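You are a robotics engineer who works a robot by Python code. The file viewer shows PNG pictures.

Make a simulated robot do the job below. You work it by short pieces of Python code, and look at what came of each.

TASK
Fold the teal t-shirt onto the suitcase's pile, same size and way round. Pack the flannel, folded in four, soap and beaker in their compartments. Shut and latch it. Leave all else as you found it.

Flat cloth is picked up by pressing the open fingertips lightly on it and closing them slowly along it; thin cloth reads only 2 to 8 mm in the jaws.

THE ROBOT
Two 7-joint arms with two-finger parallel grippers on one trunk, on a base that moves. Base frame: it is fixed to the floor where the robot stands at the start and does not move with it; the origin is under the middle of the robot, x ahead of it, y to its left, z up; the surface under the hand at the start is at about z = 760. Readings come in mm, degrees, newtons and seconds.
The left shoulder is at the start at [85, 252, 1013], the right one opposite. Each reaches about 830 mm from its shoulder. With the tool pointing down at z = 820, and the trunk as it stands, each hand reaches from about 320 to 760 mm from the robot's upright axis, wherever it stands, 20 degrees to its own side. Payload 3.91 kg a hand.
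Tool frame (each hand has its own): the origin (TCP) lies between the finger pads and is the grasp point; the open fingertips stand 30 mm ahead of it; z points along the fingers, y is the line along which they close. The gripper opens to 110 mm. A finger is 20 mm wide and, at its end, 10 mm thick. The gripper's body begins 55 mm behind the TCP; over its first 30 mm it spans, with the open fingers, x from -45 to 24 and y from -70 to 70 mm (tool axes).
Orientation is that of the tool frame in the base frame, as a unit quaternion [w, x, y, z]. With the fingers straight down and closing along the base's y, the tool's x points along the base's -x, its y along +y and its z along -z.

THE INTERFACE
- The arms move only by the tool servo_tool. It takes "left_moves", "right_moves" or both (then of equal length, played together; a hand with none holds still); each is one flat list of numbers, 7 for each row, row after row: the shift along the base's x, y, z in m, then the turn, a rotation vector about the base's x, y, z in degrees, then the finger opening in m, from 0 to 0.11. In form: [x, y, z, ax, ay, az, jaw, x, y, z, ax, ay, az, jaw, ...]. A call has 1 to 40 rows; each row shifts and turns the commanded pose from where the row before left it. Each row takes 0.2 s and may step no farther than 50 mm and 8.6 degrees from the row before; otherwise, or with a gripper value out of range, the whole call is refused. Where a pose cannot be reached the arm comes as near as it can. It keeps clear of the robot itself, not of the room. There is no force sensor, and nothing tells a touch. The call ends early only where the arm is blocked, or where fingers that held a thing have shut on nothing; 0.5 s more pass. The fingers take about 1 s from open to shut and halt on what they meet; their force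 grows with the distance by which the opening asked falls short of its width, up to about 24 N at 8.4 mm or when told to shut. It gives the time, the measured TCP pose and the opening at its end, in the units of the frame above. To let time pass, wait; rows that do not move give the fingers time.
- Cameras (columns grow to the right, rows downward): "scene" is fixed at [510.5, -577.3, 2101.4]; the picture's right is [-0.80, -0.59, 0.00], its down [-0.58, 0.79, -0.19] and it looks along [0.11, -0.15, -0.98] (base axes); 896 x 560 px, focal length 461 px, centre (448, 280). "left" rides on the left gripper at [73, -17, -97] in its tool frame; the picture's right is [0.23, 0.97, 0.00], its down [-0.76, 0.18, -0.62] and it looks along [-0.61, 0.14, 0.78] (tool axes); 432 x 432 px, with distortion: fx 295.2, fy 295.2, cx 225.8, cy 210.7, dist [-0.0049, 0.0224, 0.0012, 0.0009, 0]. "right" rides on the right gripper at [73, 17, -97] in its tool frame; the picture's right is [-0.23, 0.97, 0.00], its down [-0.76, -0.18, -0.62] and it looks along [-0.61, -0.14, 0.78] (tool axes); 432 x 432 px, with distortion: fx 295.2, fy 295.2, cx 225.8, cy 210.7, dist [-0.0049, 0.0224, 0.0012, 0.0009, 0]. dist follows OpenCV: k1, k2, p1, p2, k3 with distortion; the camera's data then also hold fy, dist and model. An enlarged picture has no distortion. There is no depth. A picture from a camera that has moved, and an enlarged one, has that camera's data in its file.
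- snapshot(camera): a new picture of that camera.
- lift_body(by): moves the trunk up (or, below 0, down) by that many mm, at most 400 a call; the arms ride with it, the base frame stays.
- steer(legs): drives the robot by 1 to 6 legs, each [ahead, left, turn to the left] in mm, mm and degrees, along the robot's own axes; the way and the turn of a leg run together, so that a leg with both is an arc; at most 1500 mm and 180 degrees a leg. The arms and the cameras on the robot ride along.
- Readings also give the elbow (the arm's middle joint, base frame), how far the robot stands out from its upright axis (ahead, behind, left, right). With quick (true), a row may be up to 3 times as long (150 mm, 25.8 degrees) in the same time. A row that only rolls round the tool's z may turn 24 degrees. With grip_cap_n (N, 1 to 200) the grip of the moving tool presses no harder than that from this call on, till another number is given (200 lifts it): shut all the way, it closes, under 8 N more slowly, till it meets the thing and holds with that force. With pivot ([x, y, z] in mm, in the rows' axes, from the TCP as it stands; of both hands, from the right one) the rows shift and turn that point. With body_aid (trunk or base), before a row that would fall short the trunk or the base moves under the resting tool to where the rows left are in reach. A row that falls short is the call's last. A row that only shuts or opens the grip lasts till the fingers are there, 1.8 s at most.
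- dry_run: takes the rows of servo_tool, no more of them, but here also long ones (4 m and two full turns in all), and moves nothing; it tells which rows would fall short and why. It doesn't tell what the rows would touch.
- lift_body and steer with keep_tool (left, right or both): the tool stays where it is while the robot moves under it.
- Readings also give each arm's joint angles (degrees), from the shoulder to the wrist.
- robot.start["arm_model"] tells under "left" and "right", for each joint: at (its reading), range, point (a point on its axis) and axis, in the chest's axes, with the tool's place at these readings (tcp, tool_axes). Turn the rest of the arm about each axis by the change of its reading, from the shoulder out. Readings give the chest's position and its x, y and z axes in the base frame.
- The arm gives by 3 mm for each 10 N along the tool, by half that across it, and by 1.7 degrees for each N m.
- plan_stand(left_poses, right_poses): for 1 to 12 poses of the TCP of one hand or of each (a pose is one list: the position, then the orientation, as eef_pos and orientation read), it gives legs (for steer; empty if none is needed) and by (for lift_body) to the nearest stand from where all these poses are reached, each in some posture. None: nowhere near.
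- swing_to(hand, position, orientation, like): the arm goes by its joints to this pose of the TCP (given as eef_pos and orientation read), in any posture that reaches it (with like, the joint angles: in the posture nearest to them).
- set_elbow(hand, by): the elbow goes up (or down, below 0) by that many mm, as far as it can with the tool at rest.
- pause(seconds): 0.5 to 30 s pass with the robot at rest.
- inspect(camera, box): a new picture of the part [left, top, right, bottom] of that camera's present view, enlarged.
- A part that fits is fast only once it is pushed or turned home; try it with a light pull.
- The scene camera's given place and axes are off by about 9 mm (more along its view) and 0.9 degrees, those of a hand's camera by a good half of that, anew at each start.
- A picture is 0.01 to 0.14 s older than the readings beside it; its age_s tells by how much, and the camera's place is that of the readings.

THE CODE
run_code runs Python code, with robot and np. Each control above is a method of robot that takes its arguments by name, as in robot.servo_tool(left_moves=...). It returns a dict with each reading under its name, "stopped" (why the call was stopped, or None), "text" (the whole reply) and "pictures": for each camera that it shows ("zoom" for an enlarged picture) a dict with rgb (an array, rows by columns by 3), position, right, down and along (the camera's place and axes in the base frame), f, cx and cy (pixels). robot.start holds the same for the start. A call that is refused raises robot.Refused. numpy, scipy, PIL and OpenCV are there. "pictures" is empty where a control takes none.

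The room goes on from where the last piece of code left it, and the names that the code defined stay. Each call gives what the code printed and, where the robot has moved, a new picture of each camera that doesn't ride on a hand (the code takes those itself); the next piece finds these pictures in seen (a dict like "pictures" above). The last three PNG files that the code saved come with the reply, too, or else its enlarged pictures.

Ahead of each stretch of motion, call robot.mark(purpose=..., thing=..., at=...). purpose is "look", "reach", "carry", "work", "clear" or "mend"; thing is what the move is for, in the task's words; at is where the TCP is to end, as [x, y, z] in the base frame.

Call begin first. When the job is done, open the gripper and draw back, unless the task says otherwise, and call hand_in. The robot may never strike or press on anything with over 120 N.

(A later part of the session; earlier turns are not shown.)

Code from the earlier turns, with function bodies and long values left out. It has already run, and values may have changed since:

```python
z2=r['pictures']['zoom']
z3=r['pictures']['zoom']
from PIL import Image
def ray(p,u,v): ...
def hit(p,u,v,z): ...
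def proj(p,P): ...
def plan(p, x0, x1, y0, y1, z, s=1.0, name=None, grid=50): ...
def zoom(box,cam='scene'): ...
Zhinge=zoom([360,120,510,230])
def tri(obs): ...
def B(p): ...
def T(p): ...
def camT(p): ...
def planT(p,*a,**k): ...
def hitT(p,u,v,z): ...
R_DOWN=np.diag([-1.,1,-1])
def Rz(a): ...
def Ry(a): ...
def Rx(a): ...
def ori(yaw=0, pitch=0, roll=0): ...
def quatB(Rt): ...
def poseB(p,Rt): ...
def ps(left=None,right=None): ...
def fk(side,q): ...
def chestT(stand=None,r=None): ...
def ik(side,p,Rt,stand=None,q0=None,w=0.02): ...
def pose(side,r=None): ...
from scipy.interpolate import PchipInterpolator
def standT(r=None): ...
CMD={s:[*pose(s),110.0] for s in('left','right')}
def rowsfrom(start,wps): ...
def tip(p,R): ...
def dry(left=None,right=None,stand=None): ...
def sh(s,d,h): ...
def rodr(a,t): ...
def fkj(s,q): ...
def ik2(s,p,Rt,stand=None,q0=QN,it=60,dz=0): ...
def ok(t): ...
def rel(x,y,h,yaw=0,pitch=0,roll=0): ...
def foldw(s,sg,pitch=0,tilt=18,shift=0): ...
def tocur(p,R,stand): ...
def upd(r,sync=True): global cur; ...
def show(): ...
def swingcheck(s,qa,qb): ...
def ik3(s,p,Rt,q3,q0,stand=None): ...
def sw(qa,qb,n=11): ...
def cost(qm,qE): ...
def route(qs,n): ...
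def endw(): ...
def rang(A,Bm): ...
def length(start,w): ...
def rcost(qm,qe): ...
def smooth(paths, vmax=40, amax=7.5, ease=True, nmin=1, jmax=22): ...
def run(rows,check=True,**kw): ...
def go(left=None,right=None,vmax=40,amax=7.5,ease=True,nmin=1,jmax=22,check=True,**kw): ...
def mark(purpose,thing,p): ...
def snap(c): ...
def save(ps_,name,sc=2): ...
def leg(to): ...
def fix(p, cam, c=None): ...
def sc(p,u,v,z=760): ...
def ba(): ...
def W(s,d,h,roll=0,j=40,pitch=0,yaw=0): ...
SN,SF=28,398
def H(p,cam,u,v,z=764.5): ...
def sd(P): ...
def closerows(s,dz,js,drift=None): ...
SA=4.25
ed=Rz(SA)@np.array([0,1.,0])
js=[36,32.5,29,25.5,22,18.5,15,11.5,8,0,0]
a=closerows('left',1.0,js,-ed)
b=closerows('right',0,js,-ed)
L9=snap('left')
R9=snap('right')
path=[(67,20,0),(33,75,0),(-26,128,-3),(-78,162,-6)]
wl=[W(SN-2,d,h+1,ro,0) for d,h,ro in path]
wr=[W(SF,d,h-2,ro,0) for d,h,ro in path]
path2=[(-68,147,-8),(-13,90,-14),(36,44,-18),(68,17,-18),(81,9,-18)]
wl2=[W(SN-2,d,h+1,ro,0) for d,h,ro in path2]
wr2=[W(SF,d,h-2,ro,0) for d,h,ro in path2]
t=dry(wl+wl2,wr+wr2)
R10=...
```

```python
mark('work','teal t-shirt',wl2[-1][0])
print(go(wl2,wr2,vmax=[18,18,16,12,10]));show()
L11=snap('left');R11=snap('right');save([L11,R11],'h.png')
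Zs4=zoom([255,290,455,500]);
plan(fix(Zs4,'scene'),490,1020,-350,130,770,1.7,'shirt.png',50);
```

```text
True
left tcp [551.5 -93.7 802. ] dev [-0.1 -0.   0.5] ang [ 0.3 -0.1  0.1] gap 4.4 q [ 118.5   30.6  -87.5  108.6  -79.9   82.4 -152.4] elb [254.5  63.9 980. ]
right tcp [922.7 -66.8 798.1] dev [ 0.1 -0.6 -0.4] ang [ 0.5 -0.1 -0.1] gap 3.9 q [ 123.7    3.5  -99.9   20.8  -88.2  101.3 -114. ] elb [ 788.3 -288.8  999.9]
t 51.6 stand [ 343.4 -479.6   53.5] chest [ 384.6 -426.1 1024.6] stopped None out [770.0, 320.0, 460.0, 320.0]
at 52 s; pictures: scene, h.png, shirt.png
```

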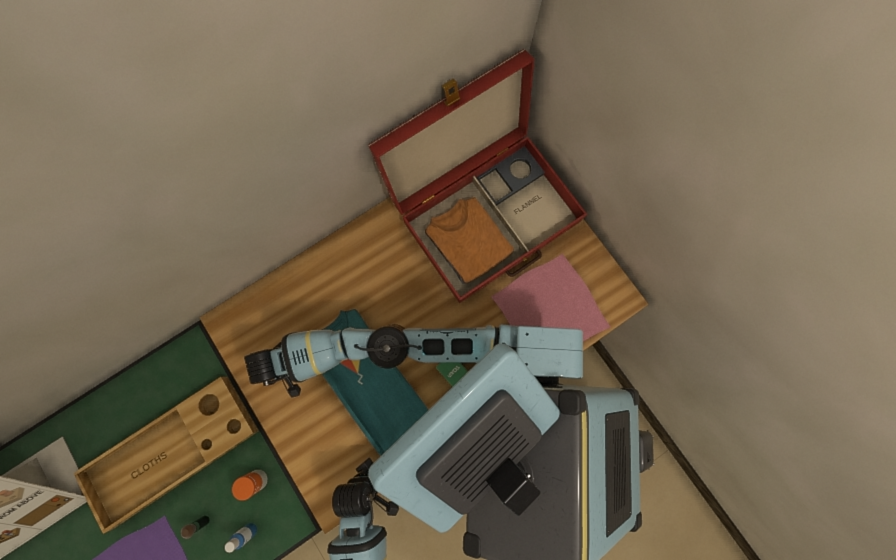

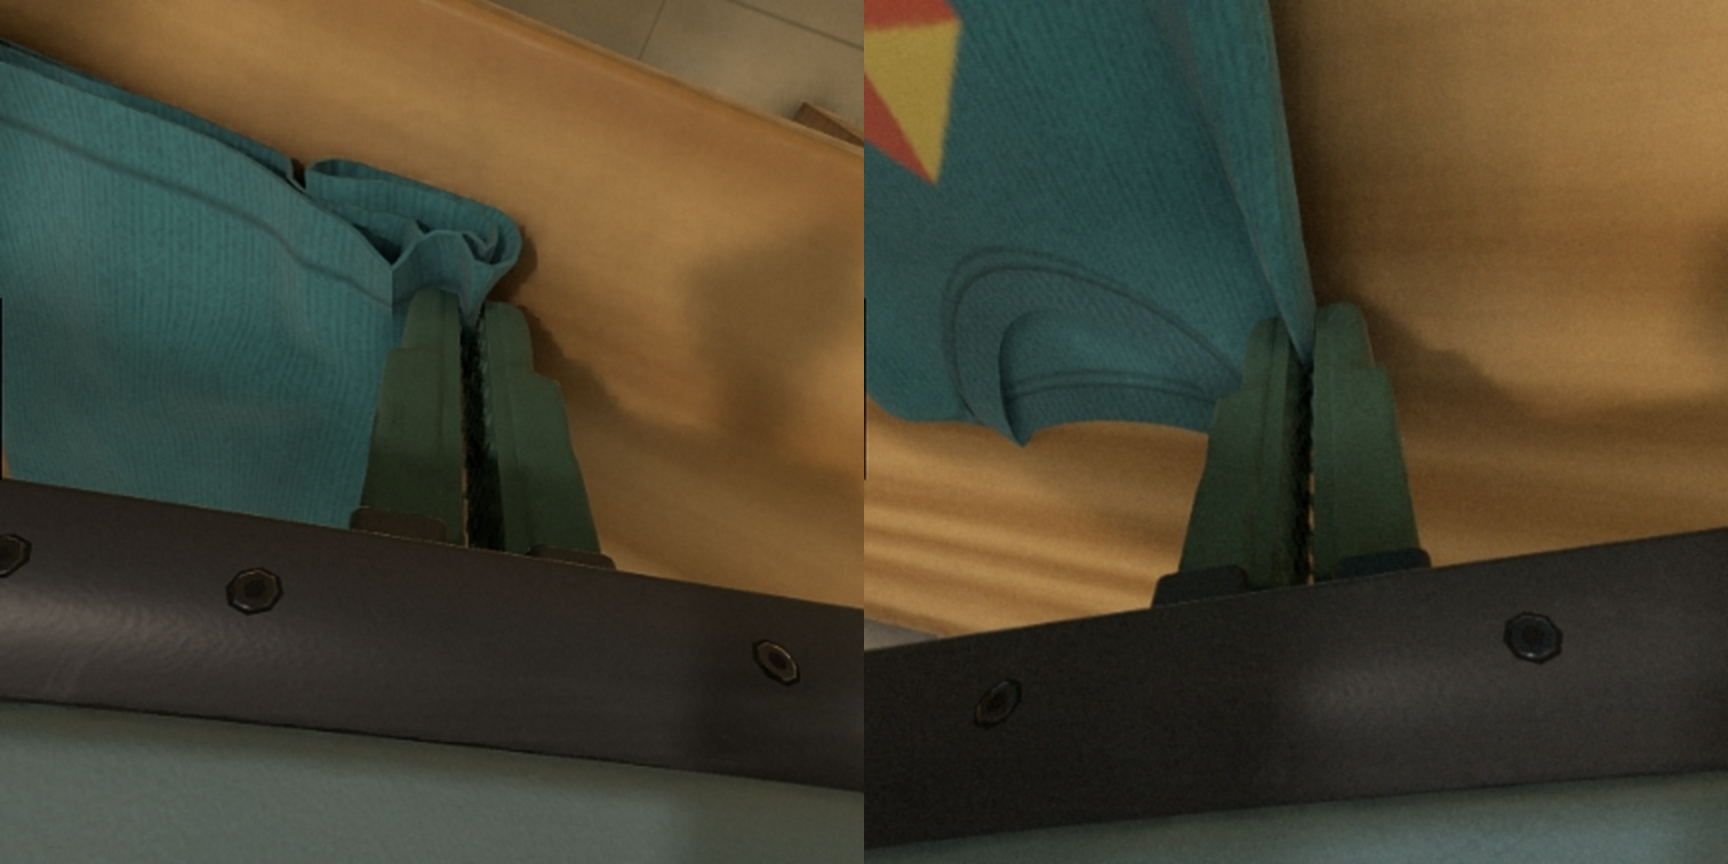

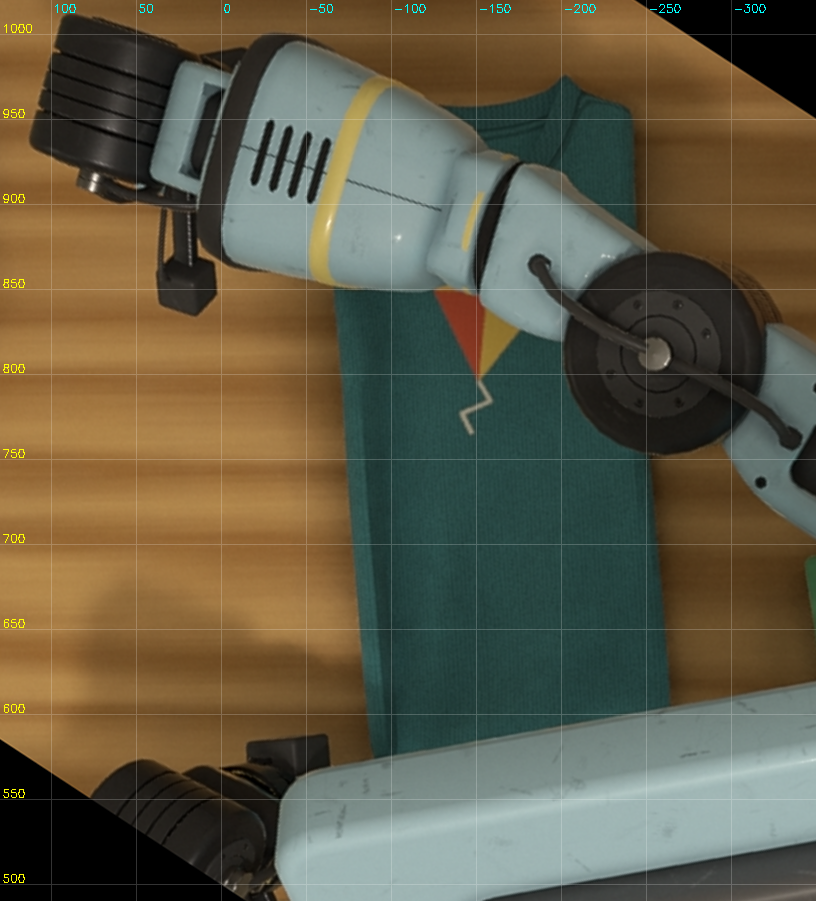

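```python
DC=5;SM=214
def M(side,s,h,j=60,splay=18,roll=0,d=65):
    sg=1 if side=='left' else -1
    R=Rz(SA)@Ry(-roll)@Rz(90*sg)@Ry(splay)@R_DOWN
    return (tip(sh(s,DC+sg*d,h),R),R,j)
print(M('left',SM,0)[1].round(2),M('right',SM,0)[1].round(2))
rel_=[(83,11,-17,14),(87,16,-15,26),(88,48,-8,30)]
wl=[W(SN-2,d,h+1,ro,j) for d,h,ro,j in rel_]+[W(100,85,85,0,45,-8,35),M('left',SM,60)]
wr=[W(SF,d,h-2,ro,j) for d,h,ro,j in rel_]+[W(330,-20,95,0,45,-10,-35),M('right',SM,60)]
rows=smooth({'left':wl,'right':wr},vmax=[4,5,20,40,40],jmax=10)
print(len(rows['left']))
for sp in(15,18,22):
    print(sp,dry(rows['left']+[M('left',SM,h,splay=sp) for h in(5,120,250)],rows['right']+[M('right',SM,h,splay=sp) for h in(5,120,250)]))
```

```text
[[ 0.1 -1.   0. ]
 [-0.9 -0.1 -0.3]
 [ 0.3  0.  -0.9]] [[-0.1  1.  -0. ]
 [ 0.9  0.1  0.3]
 [ 0.3  0.  -0.9]]
18
15 left hand would fall short: row 21 (row 21: the arm would meet the robot's body; short by 24.0 mm and 0.0 degrees; the last pose is in reach with the trunk moved by 50.0 mm; with body_aid the robot looks for a place from which the rows are in reach)
18 left hand would fall short: row 21 (row 21: the arm would meet the robot's body; short by 22.0 mm and 0.0 degrees; the last pose is in reach with the trunk moved by 50.0 mm; with body_aid the robot looks for a place from which the rows are in reach)
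22 left hand would fall short: row 21 (row 21: the arm would meet the robot's body; short by 20.0 mm and 0.0 degrees; the last pose is in reach with the trunk moved by 50.0 mm; with body_aid the robot looks for a place from which the rows are in reach)
at 52 s; pictures: scene
```

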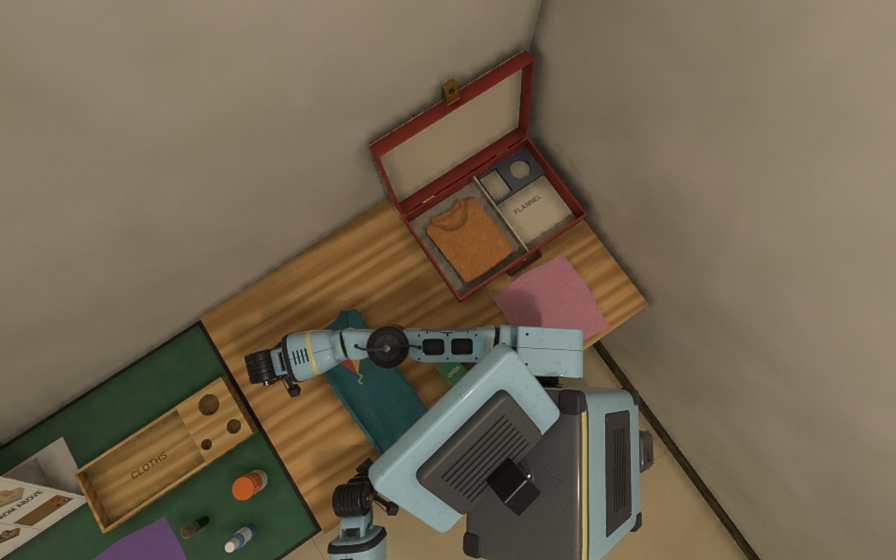

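```python
mark('reach','teal t-shirt',wl[-1][0])
print(run(rows));show()
L12=snap('left');R12=snap('right');save([L12,R12],'h.png')
Zs5=zoom([255,290,455,500]);
plan(fix(Zs5,'scene'),490,1020,-350,130,770,1.7,'shirt.png',50);
Zw=zoom([590,330,790,560]);Image.fromarray(Zw['rgb']).save('wall.png')
```

```text
True
left tcp [740.  -90.9 851.1] dev [ 0.1 -0.1 -0.4] ang [ 0.1  0.1 -0.2] gap 60.3 q [126.4  -3.4 -89.5  56.8 -71.4  87.9 -79.4] elb [ 427.2  -27.6 1024.9]
right tcp [ 750.9 -238.8  851.3] dev [-0.   0.1 -0.2] ang [ 0.3 -0.   0.2] gap 60.1 q [131.1  56.8 -93.7 133.5 -97.5  74.1  37.3] elb [ 929.9 -552.1 1036.9]
t 55.8 stand [ 343.4 -479.6   53.5] chest [ 384.2 -426.5 1027.3] stopped None out [650.0, 320.0, 310.0, 580.0]
at 56 s; pictures: scene, h.png, shirt.png, wall.png
```

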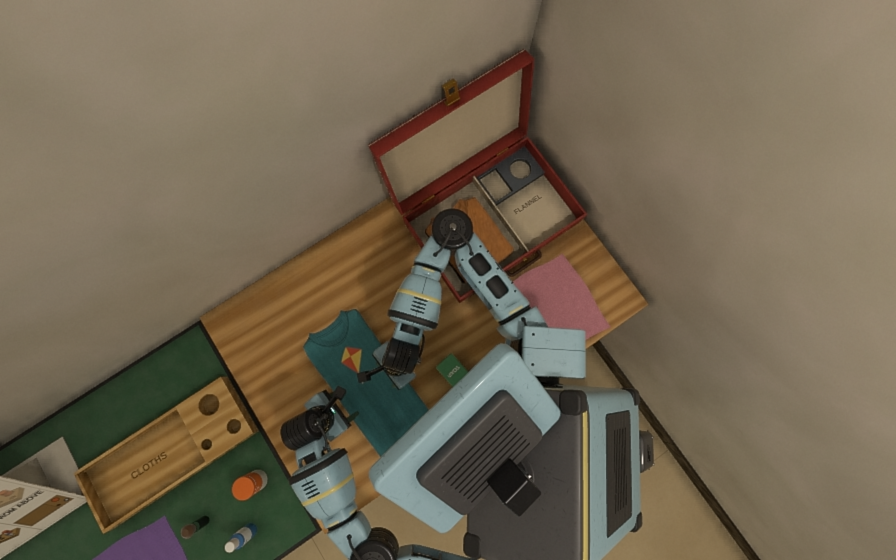

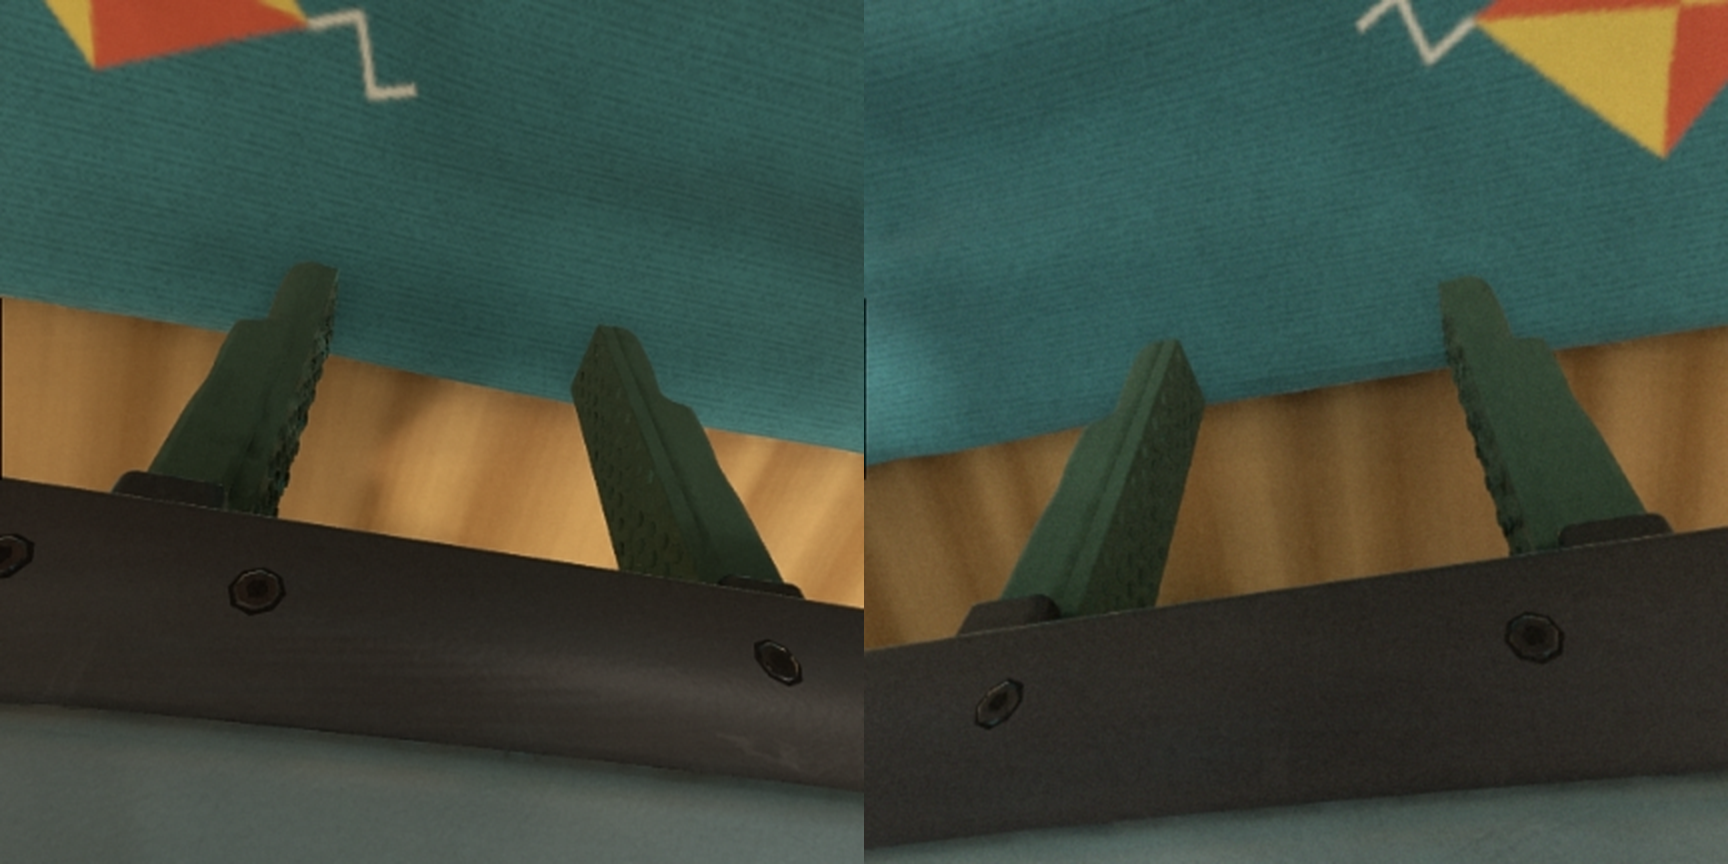

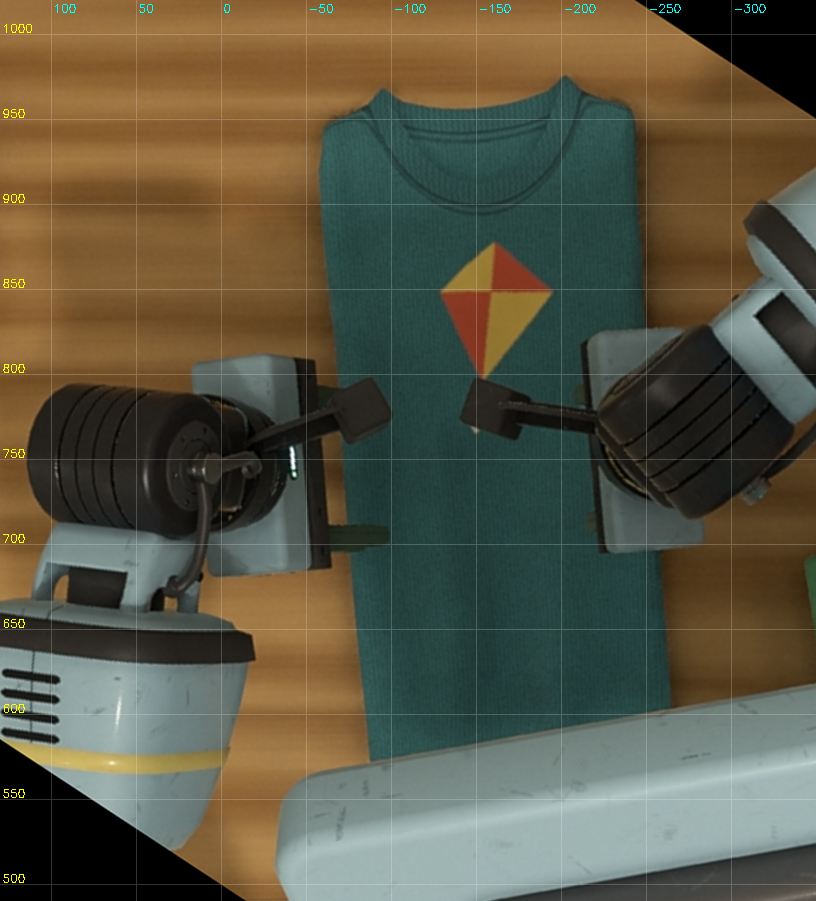

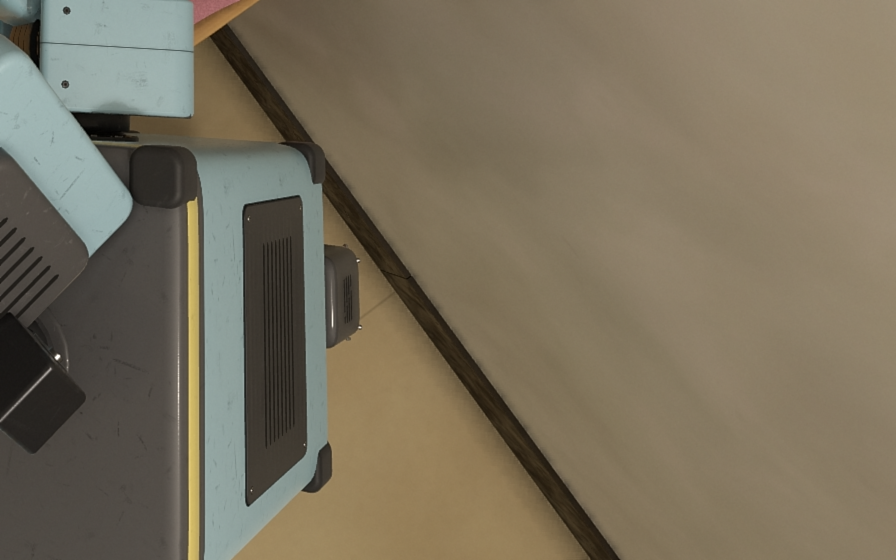

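```python
print('wall foot',H(Zw,'scene',213,37,0),H(Zw,'scene',592,556,0))
print('table corner',H(z3,'scene',767,218,763),'far edge',H(z2,'scene',48,92,763),H(Zhinge,'scene',220,390,763))
for nm,p,c,u,v in[('edgeL',L12,'left',20,151),('edgeL',L12,'left',230,190),('edgeL',L12,'left',425,225),('edgeR',R12,'right',10,230),('edgeR',R12,'right',220,194),('edgeR',R12,'right',425,164),('tailL',L12,'left',207,45),('tailR',R12,'right',247,14)]:
    print(nm,sd(H(p,c,u,v,772)))
print('collar',sd([968,-95,0]),sd([976,-202,0]),'tail',sd([766,-149,0]))
# case corners from the scene picture
Zk=zoom([360,40,620,310])
for nm,u,v in[('rimFL',385,541),('rimFR',647,363),('rimBL',268,371),('rimBR',528,203)]:print(nm,H(Zk,'scene',u,v,827))
def ontoV(p,cam,u,v,vv):
    q=fix(p,cam);d=ray(q,u,v);o=q['position'];return o+d*(vv-o[1])/d[1]
for nm,u,v,vv in[('lid top L rim',211,244,-495),('lid top L back',195,218,-495),('lid top R rim',540,41,-940),('lid top R back',520,18,-940),('lid foot R',527,199,-940)]:print(nm,ontoV(Zk,'scene',u,v,vv))
def triC(obs): return tri([(fix(p,c),u,v) for p,c,u,v in obs])
print('case BL rim',triC([(Zhinge,'scene',284,494),(R10,'right',36,263)]),'lid foot',triC([(Zhinge,'scene',282,484),(R10,'right',37,267)]))
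```

```text
wall foot [ 391.2 -975.8    0. ] [-670.2 -993.6    0. ]
table corner [ 503.8 -958.4  763. ] far edge [1178.8  145.8  763. ] [1192.5 -504.5  763. ]
edgeL [337.6  96.4]
edgeL [204.2  96.1]
edgeL [53.7 94.7]
edgeR [ 40.7 -81.8]
edgeR [202.3 -84.9]
edgeR [333.5 -90.6]
tailL [236.3  13.8]
tailR [239.9  14.3]
collar [441.2  58.1] [441.2 -49.2] tail [235.7  19.2]
rimFL [ 805.4 -498.   827. ]
rimFR [ 813.9 -938.2  827. ]
rimBL [1090.6 -493.6  827. ]
rimBR [1099.4 -937.7  827. ]
lid top L rim [1171.8 -495.  1076. ]
lid top L back [1203.1 -495.  1086.8]
lid top R rim [1164.1 -940.  1105. ]
lid top R back [1203.2 -940.  1101.1]
lid foot R [1105.2 -940.   827. ]
case BL rim (array([1092.4, -495.3,  834.2]), [1.2, 1.2]) lid foot (array([1098.1, -497.2,  835.2]), [0.7, 0.7])
at 56 s; pictures: 425_zoom.png
```

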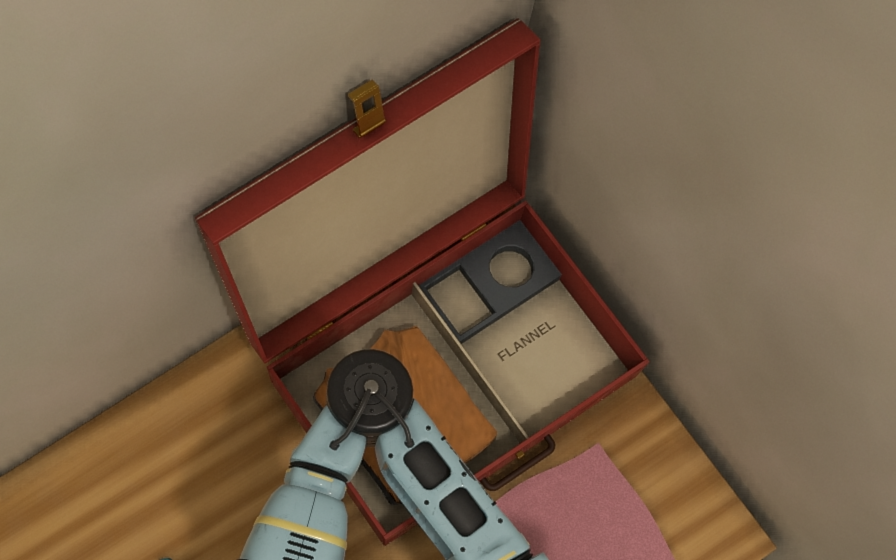

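```python
def G(side,c,yaw,j=0,splay=18,roll=0,d=65):
    sg=1 if side=='left' else -1
    R=Rz(yaw)@Ry(-roll)@Rz(90*sg)@Ry(splay)@R_DOWN
    return (tip(np.array(c,float)+Rz(yaw)@np.array([0,sg*d,0]),R),R,j)
def elbow_out(side,p,R,stand,dz=0):
    c,C=chestT(stand);sg=1 if side=='left' else -1
    S=c+[0,0,dz]+C@np.array([20,sg*252,0]);Wr=p-190*R[:,2];v=Wr-S;D=np.linalg.norm(v)
    a=(334**2-308**2+D*D)/(2*D);r=np.sqrt(max(334**2-a*a,0));n=sg*np.cross([0,0,1],v);n/=np.linalg.norm(n)
    return S+v/D*a+n*r,D
place=[((900,-628,1070),0),((1035,-622,1065),5),((1040,-621,1010),8),((945,-625,900),10),((852,-629,810),12)]
res=[]
for u in(300,340,380,420):
  for v in(-520,-480,-440,-400,-360):
    for h in(-30,-20,-10,0,10):
        st=[u,v,h];ev=min(elbow_out('right',*G('right',c,2,roll=ro)[:2],st)[0][1] for c,ro in place)
        D=max(elbow_out(s,*G(s,c,2,roll=ro)[:2],st)[1] for c,ro in place for s in('left','right'))
        if D<628 and ev>-905:
            t=dry([G('left',c,2,roll=ro) for c,ro in place],[G('right',c,2,roll=ro) for c,ro in place],st)
            print(st,round(ev),round(D),t[:100])
```

```text
at 56 s; pictures: none, as the robot has not moved
```

```python
res=[]
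for u in(300,330,360,390,420,450):
  for v in range(-560,-280,30):
    for h in range(-40,35,8):
        st=[u,v,h];ev=[elbow_out('right',*G('right',c,2,roll=ro)[:2],st)[0][1] for c,ro in place]
        D=max(elbow_out(s,*G(s,c,2,roll=ro)[:2],st)[1] for c,ro in place for s in('left','right'))
        if D<630:res.append((round(min(ev)),round(D),st,np.round(ev).tolist()))
for r in sorted(res,reverse=True)[:20]:
    st=r[2];print(r,dry([G('left',c,2,roll=ro) for c,ro in place],[G('right',c,2,roll=ro) for c,ro in place],st)[:100])
```

```text
(-960, 627, [450, -380, -16], [-883.0, -771.0, -815.0, -916.0, -960.0]) every row is in reach
(-966, 620, [450, -380, -8], [-899.0, -820.0, -848.0, -930.0, -966.0]) every row is in reach
(-981, 626, [420, -410, -8], [-905.0, -804.0, -841.0, -937.0, -981.0]) every row is in reach
(-982, 622, [450, -410, -16], [-904.0, -796.0, -836.0, -936.0, -982.0]) every row is in reach
(-989, 604, [450, -410, -8], [-920.0, -841.0, -869.0, -951.0, -989.0]) every row is in reach
(-1001, 619, [450, -440, -16], [-923.0, -817.0, -855.0, -954.0, -1001.0]) every row is in reach
(-1001, 613, [420, -440, -8], [-924.0, -825.0, -860.0, -956.0, -1001.0]) every row is in reach
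(-1010, 589, [450, -440, -8], [-940.0, -860.0, -888.0, -969.0, -1010.0]) every row is in reach
(-1012, 622, [450, -440, 0], [-950.0, -886.0, -908.0, -978.0, -1012.0]) every row is in reach
(-1018, 617, [450, -470, -16], [-939.0, -834.0, -872.0, -971.0, -1018.0]) every row is in reach
(-1018, 611, [420, -470, -8], [-941.0, -842.0, -877.0, -972.0, -1018.0]) every row is in reach
(-1027, 584, [450, -470, -8], [-957.0, -877.0, -904.0, -986.0, -1027.0]) every row is in reach
(-1032, 617, [450, -500, -16], [-954.0, -849.0, -886.0, -985.0, -1032.0]) every row is in reach
(-1032, 608, [450, -470, 0], [-968.0, -903.0, -925.0, -996.0, -1032.0]) every row is in reach
(-1033, 611, [420, -500, -8], [-956.0, -857.0, -892.0, -987.0, -1033.0]) every row is in reach
(-1039, 619, [420, -500, 0], [-970.0, -894.0, -919.0, -999.0, -1039.0]) every row is in reach
(-1042, 584, [450, -500, -8], [-972.0, -892.0, -919.0, -1001.0, -1042.0]) every row is in reach
(-1044, 619, [450, -530, -16], [-967.0, -861.0, -899.0, -998.0, -1044.0]) every row is in reach
(-1044, 612, [420, -530, -8], [-969.0, -870.0, -904.0, -999.0, -1044.0]) every row is in reach
(-1047, 595, [450, -500, 0], [-983.0, -918.0, -940.0, -1011.0, -1047.0]) every row is in reach
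at 56 s; pictures: scene
```

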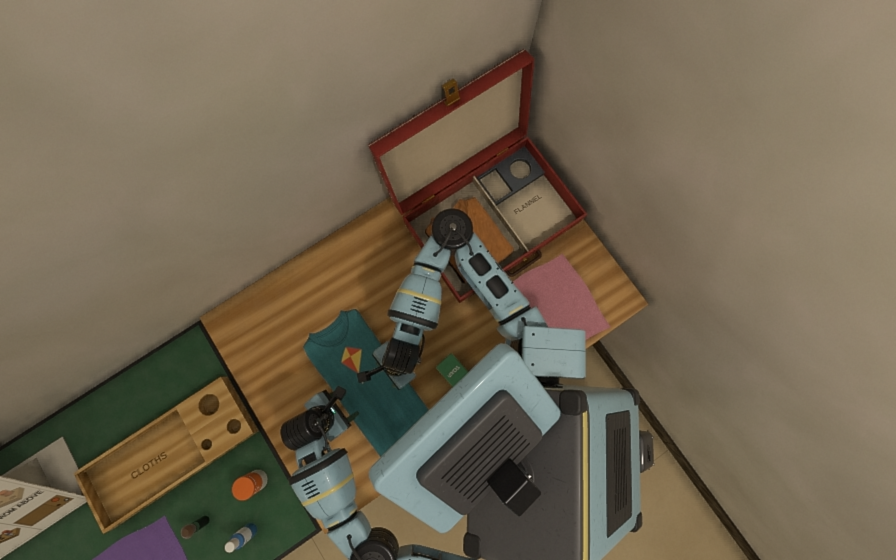

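```python
for splay in(18,14):
  for dz in(0,100,180):
    place=[((1030,-622,1060),40),((1040,-621,1005),40),((945,-625,900),22),((852,-629,810),5)]
    res=[]
    for u in range(180,440,20):
      for v in range(-560,-300,20):
        for h in range(-30,15,5):
            st=[u,v,h];E=[elbow_out('right',*G('right',c,2,roll=ro,splay=splay)[:2],st,dz) for c,ro in place]
            D=max([e[1] for e in E]+[elbow_out('left',*G('left',c,2,roll=ro,splay=splay)[:2],st,dz)[1] for c,ro in place])
            if D<628:res.append((round(min(e[0][1] for e in E)),round(D),st,[round(e[0][1]) for e in E]))
    print(splay,dz)
    for r in sorted(res,reverse=True)[:4]:print('  ',r)
```

```text
18 0
   (-848, 625, [320, -320, -15], [-746, -758, -819, -848])
   (-850, 617, [400, -320, -30], [-758, -769, -823, -850])
   (-855, 614, [380, -320, -25], [-766, -776, -829, -855])
   (-858, 610, [360, -320, -20], [-772, -782, -832, -858])
18 100
   (-825, 625, [320, -320, -20], [-753, -748, -803, -825])
   (-827, 621, [300, -320, -15], [-758, -753, -806, -827])
   (-831, 613, [380, -320, -30], [-769, -765, -811, -831])
   (-832, 627, [360, -340, -30], [-756, -751, -809, -832])
18 180
   (-802, 627, [340, -320, -25], [-761, -742, -788, -802])
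   (-806, 623, [320, -320, -20], [-767, -750, -793, -806])
   (-809, 620, [300, -320, -15], [-772, -756, -796, -809])
   (-813, 625, [360, -340, -30], [-772, -753, -799, -813])
14 0
   (-840, 626, [360, -320, -25], [-737, -750, -811, -840])
   (-844, 623, [340, -320, -20], [-745, -757, -815, -844])
   (-846, 625, [320, -320, -15], [-750, -761, -818, -846])
   (-848, 611, [400, -320, -30], [-760, -771, -822, -848])
14 100
   (-814, 625, [360, -320, -30], [-741, -736, -792, -814])
   (-819, 621, [340, -320, -25], [-750, -746, -798, -819])
   (-823, 618, [320, -320, -20], [-757, -753, -802, -823])
   (-826, 615, [300, -320, -15], [-762, -758, -805, -826])
14 180
   (-796, 624, [360, -320, -30], [-757, -740, -783, -796])
   (-802, 620, [340, -320, -25], [-764, -749, -789, -802])
   (-806, 628, [280, -340, -15], [-763, -744, -792, -806])
   (-806, 616, [320, -320, -20], [-770, -756, -794, -806])
at 56 s; pictures: none, as the robot has not moved
```

```python
ST2=[355,-345,-15]
place=[((900,-605,1075),30),((1030,-622,1060),40),((1040,-621,1005),40),((945,-625,900),24),((852,-629,810),8),((840,-629,880),5)]
print(dry([G('left',c,2,roll=ro) for c,ro in place],[G('right',c,2,roll=ro) for c,ro in place],ST2))
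print([ (np.round(elbow_out('right',*G('right',c,2,roll=ro)[:2],ST2)[0]).tolist(),round(elbow_out('left',*G('left',c,2,roll=ro)[:2],ST2)[1]),round(elbow_out('right',*G('right',c,2,roll=ro)[:2],ST2)[1])) for c,ro in place])
SM=212;DC=5.5
c0=sh(SM,DC,0);cE,RE_=tocur(np.array(place[0][0],float),Rz(2),ST2);yE=np.degrees(np.arctan2(RE_[1,0],RE_[0,0]));print(c0,cE,yE)
lift=[(c0+[0,0,60],SA,0),(c0+[0,0,140],SA,0),(c0+[2,8,220],SA+6,4),((c0+cE)/2*[1,1,0]+[0,0,1050],(SA+yE)/2,17),(cE,yE,30)]
t=dry([M('left',SM,6)]+[G('left',c,y,roll=ro) for c,y,ro in lift],[M('right',SM,2)]+[G('right',c,y,roll=ro) for c,y,ro in lift]);print(t)
if ok(t):
    mark('reach','teal t-shirt',M('left',SM,6)[0])
    print(go([M('left',SM,18),M('left',SM,6)],[M('right',SM,14),M('right',SM,1.5)],vmax=[20,5]));show()
    L13=snap('left');R13=snap('right');save([L13,R13],'h.png')
```

```text
every row is in reach
[([542.0, -867.0, 1144.0], 516, 509), ([613.0, -814.0, 1123.0], 575, 587), ([617.0, -822.0, 1094.0], 565, 579), ([578.0, -869.0, 1056.0], 519, 522), ([549.0, -894.0, 1017.0], 490, 482), ([548.0, -891.0, 1055.0], 495, 486)]
[ 743.4 -164.5  763. ] [ 785.1  -67.8 1075. ] 70.49999999999999
every row is in reach
True
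left tcp [737.6 -91.1 799.7] dev [-0.3 -0.7  2.2] ang [ 0.1 -0.3 -0.2] gap 59.3 q [122.7  -2.8 -93.   57.8 -72.7  82.8 -80.6] elb [ 425.2  -25.  1000. ]
right tcp [ 748.9 -239.1  793.4] dev [ 0.1 -0.5  0.4] ang [ 0.2 -0.  -0.1] gap 60.1 q [ 125.3   56.1  -99.   133.2 -107.4   69.2   39.5] elb [ 930.5 -547.9 1010.9]
t 57.6 stand [ 343.4 -479.6   53.5] chest [ 384.1 -426.6 1026.2] stopped None out [650.0, 320.0, 310.0, 580.0]
at 58 s; pictures: scene, h.png
```

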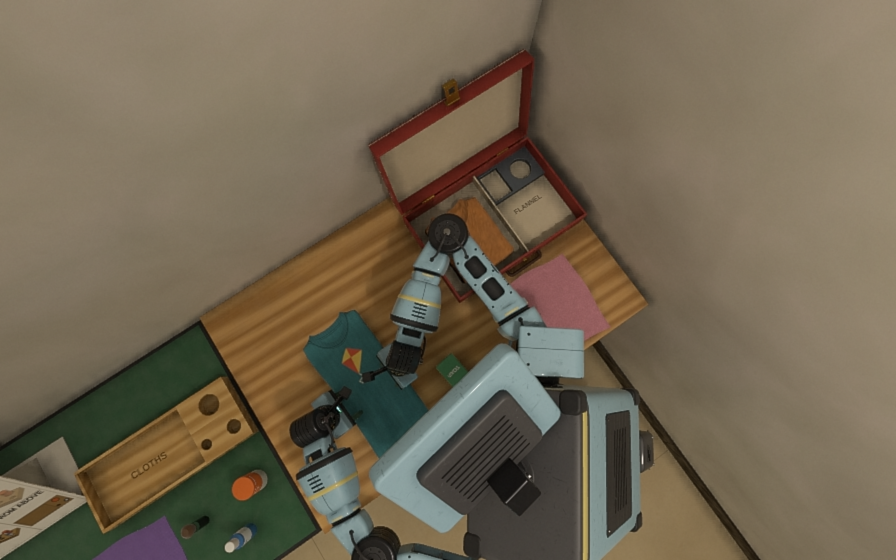

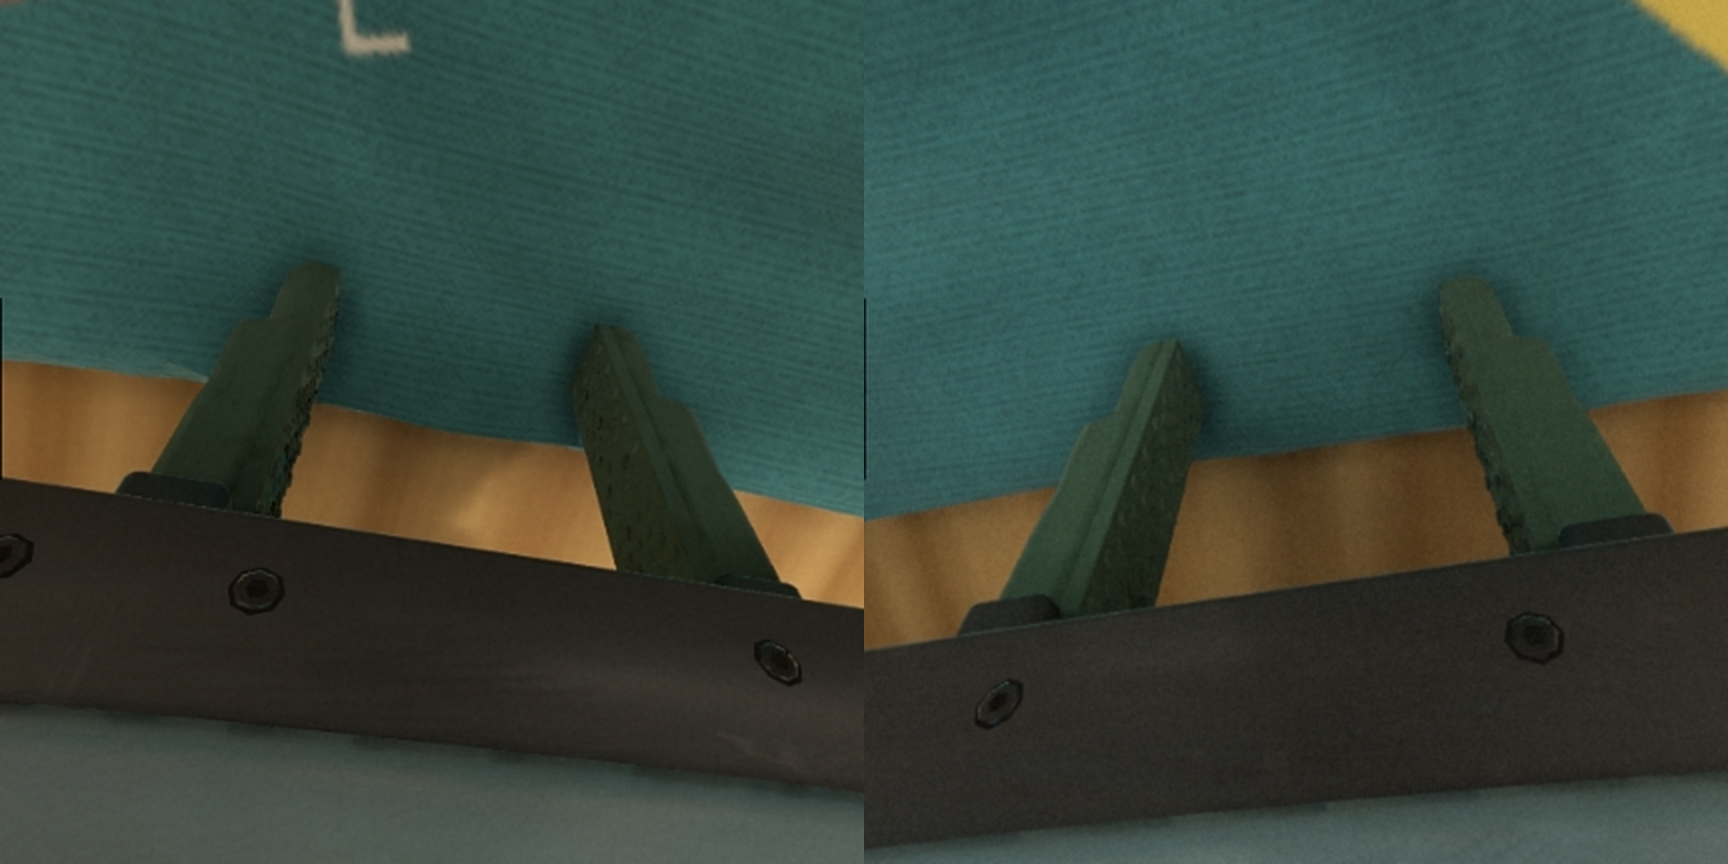

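```python
js=[60,56,52,48,44,40,36,32,28,24,20,16,12,8,0,0]
def closer(s,dz,js,dv):
    p,R,_=CMD[s];n=len(js)
    return [(p+[0,0,dz]+np.asarray(dv)*(i+1)/n,R,j) for i,j in enumerate(js)]
a=closer('left',-0.3,js,2.5*ed);b=closer('right',-2.6,js,-2.5*ed)
mark('work','teal t-shirt',a[-1][0])
print(run({'left':a,'right':b}));show()
L14=snap('left');R14=snap('right');save([L14,R14],'h.png')
Image.fromarray(zoom([285,295,445,470])['rgb']).save('z.png')
```

```text
True
left tcp [736.7 -88.7 800.1] dev [-1.  -0.8  2.9] ang [-0.1 -0.5 -0.3] gap 7.0 q [122.6  -2.6 -92.9  57.5 -72.6  82.9 -81.2] elb [ 423.9  -24.5 1000.1]
right tcp [ 749.3 -241.4  793.4] dev [ 0.3 -0.3  3. ] ang [ 0.4 -0.  -0.1] gap 8.6 q [ 125.    56.7  -98.8  133.6 -107.6   69.2   39.5] elb [ 930.7 -550.8 1010.1]
t 63.7 stand [ 343.4 -479.6   53.5] chest [ 383.7 -426.7 1026.2] stopped None out [650.0, 320.0, 310.0, 580.0]
at 64 s; pictures: scene, h.png, z.png
```

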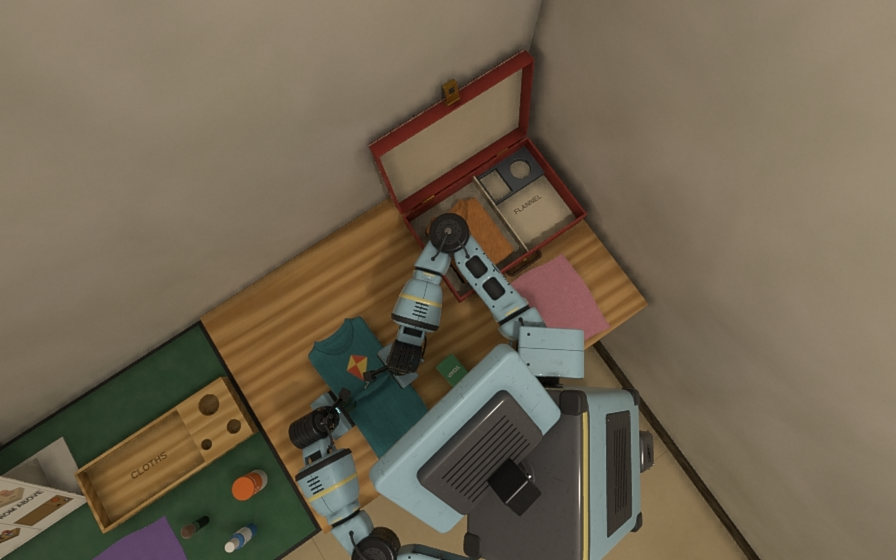

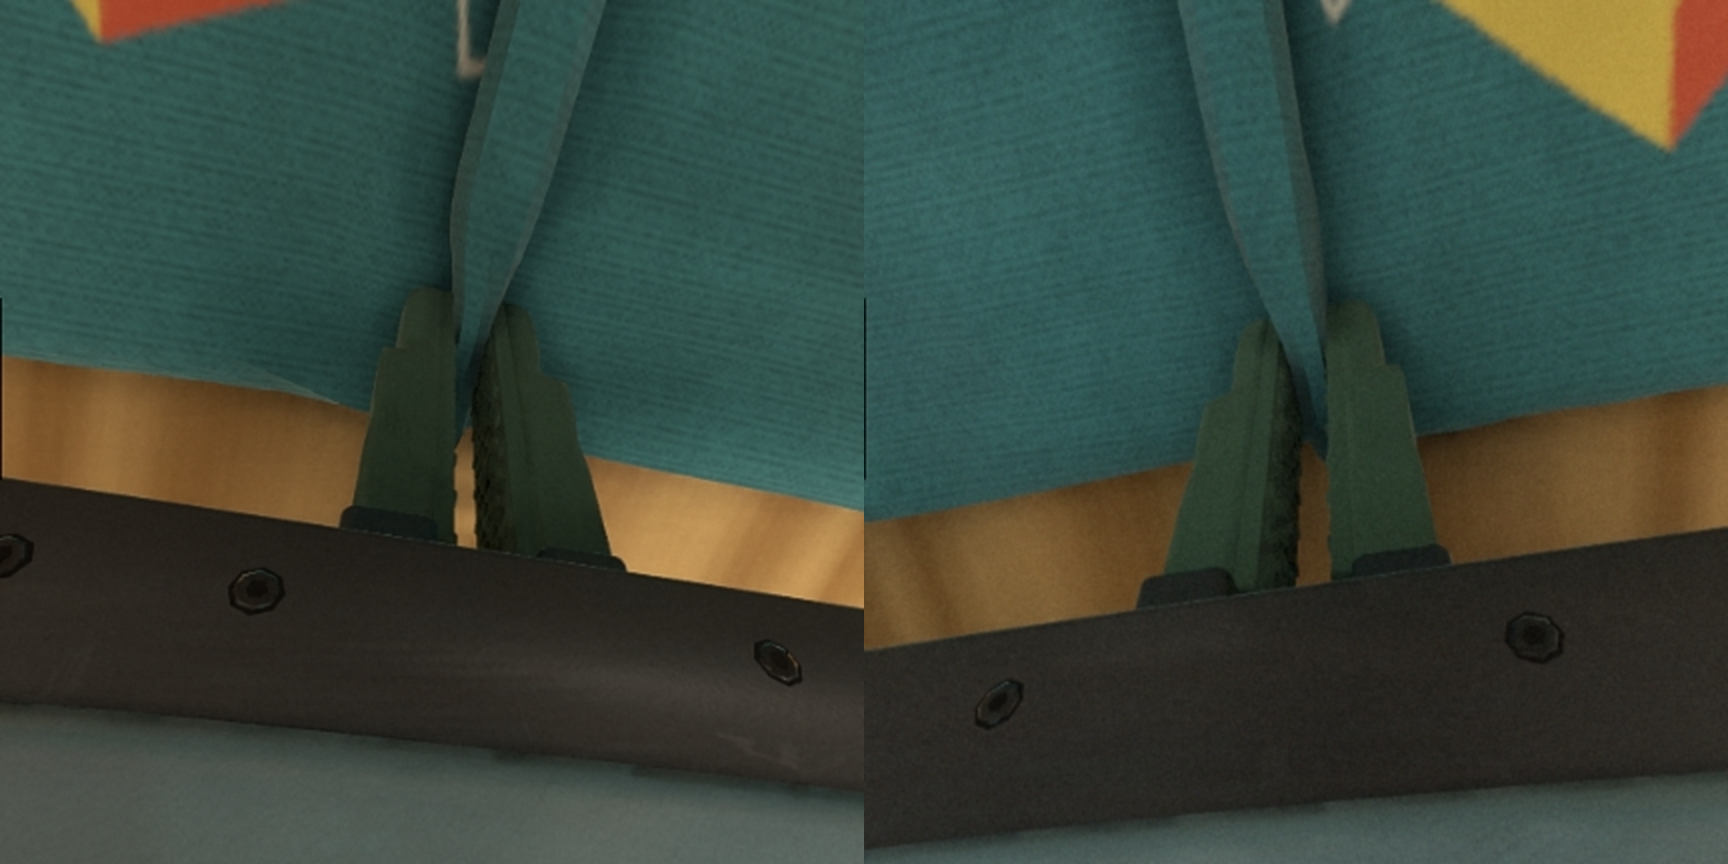

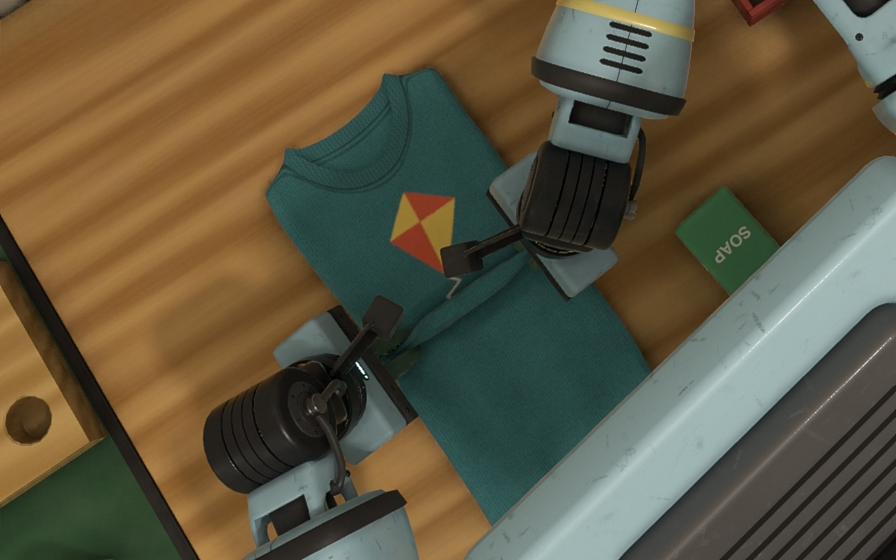

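```python
ST2=[345,-335,-16]
cE,RE_=tocur(np.array([895,-600,1080.]),Rz(2),ST2);yE=np.degrees(np.arctan2(RE_[1,0],RE_[0,0]))
lift=[(c0+[0,0,60],SA,0),(c0+[0,0,140],SA,0),(c0+[2,8,222],SA+6,4),((c0+cE)/2*[1,1,0]+[0,0,1055],(SA+yE)/2,17),(cE,yE,30)]
def GG(lst,j=0,d=67.5,dz=(2,-2)):
    return [G('left',np.array(c,float)+[0,0,dz[0]],y,j,roll=ro,d=d) for c,y,ro in lst],[G('right',np.array(c,float)+[0,0,dz[1]],y,j,roll=ro,d=d) for c,y,ro in lst]
def pair(lst,start,steps,j=0):
    # interpolate the pair's centre, yaw and roll so that the spacing stays fixed
    X=np.array([[*c,y,ro] for c,y,ro in [start]+lst],float);tk=np.r_[0,np.cumsum(steps)];n=int(round(tk[-1]))+2
    v=np.minimum(1,np.minimum(np.arange(n)+1,n-np.arange(n))/3.0);x=np.cumsum(v)/v.sum()
    Y=PchipInterpolator(tk,X)(x*tk[-1]);a,b=GG([(y[:3],y[3],y[4]) for y in Y],j);return {'left':a,'right':b}
rows=pair(lift,(c0+[0,0,5],SA,0),[4,4,4,6,6])
mark('carry','teal t-shirt',rows['left'][-1][0])
print(run(rows));show()
L15=snap('left');R15=snap('right');save([L15,R15],'h.png')
Image.fromarray(zoom([255,305,435,480])['rgb']).save('z.png')
```

```text
True
left tcp [ 706.2  -46.2 1106. ] dev [-0.8  0.2 -0.7] ang [ 0.  -0.   0.1] gap 6.8 q [156.1   9.9 -86.9  83.2 -90.3  84.3  -1.2] elb [ 337.8  -18.7 1188. ]
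right tcp [ 853.3  -95.7 1102.3] dev [ 0.8 -0.6 -0.4] ang [ 0.1 -0.2  0.1] gap 7.8 q [142.8  39.8 -73.9  82.7 -76.8  84.  -64.7] elb [ 903.6 -468.1 1106.2]
t 69.4 stand [ 343.4 -479.6   53.5] chest [ 384.4 -426.2 1025.6] stopped None out [650.0, 320.0, 340.0, 520.0]
at 70 s; pictures: scene, h.png, z.png
```

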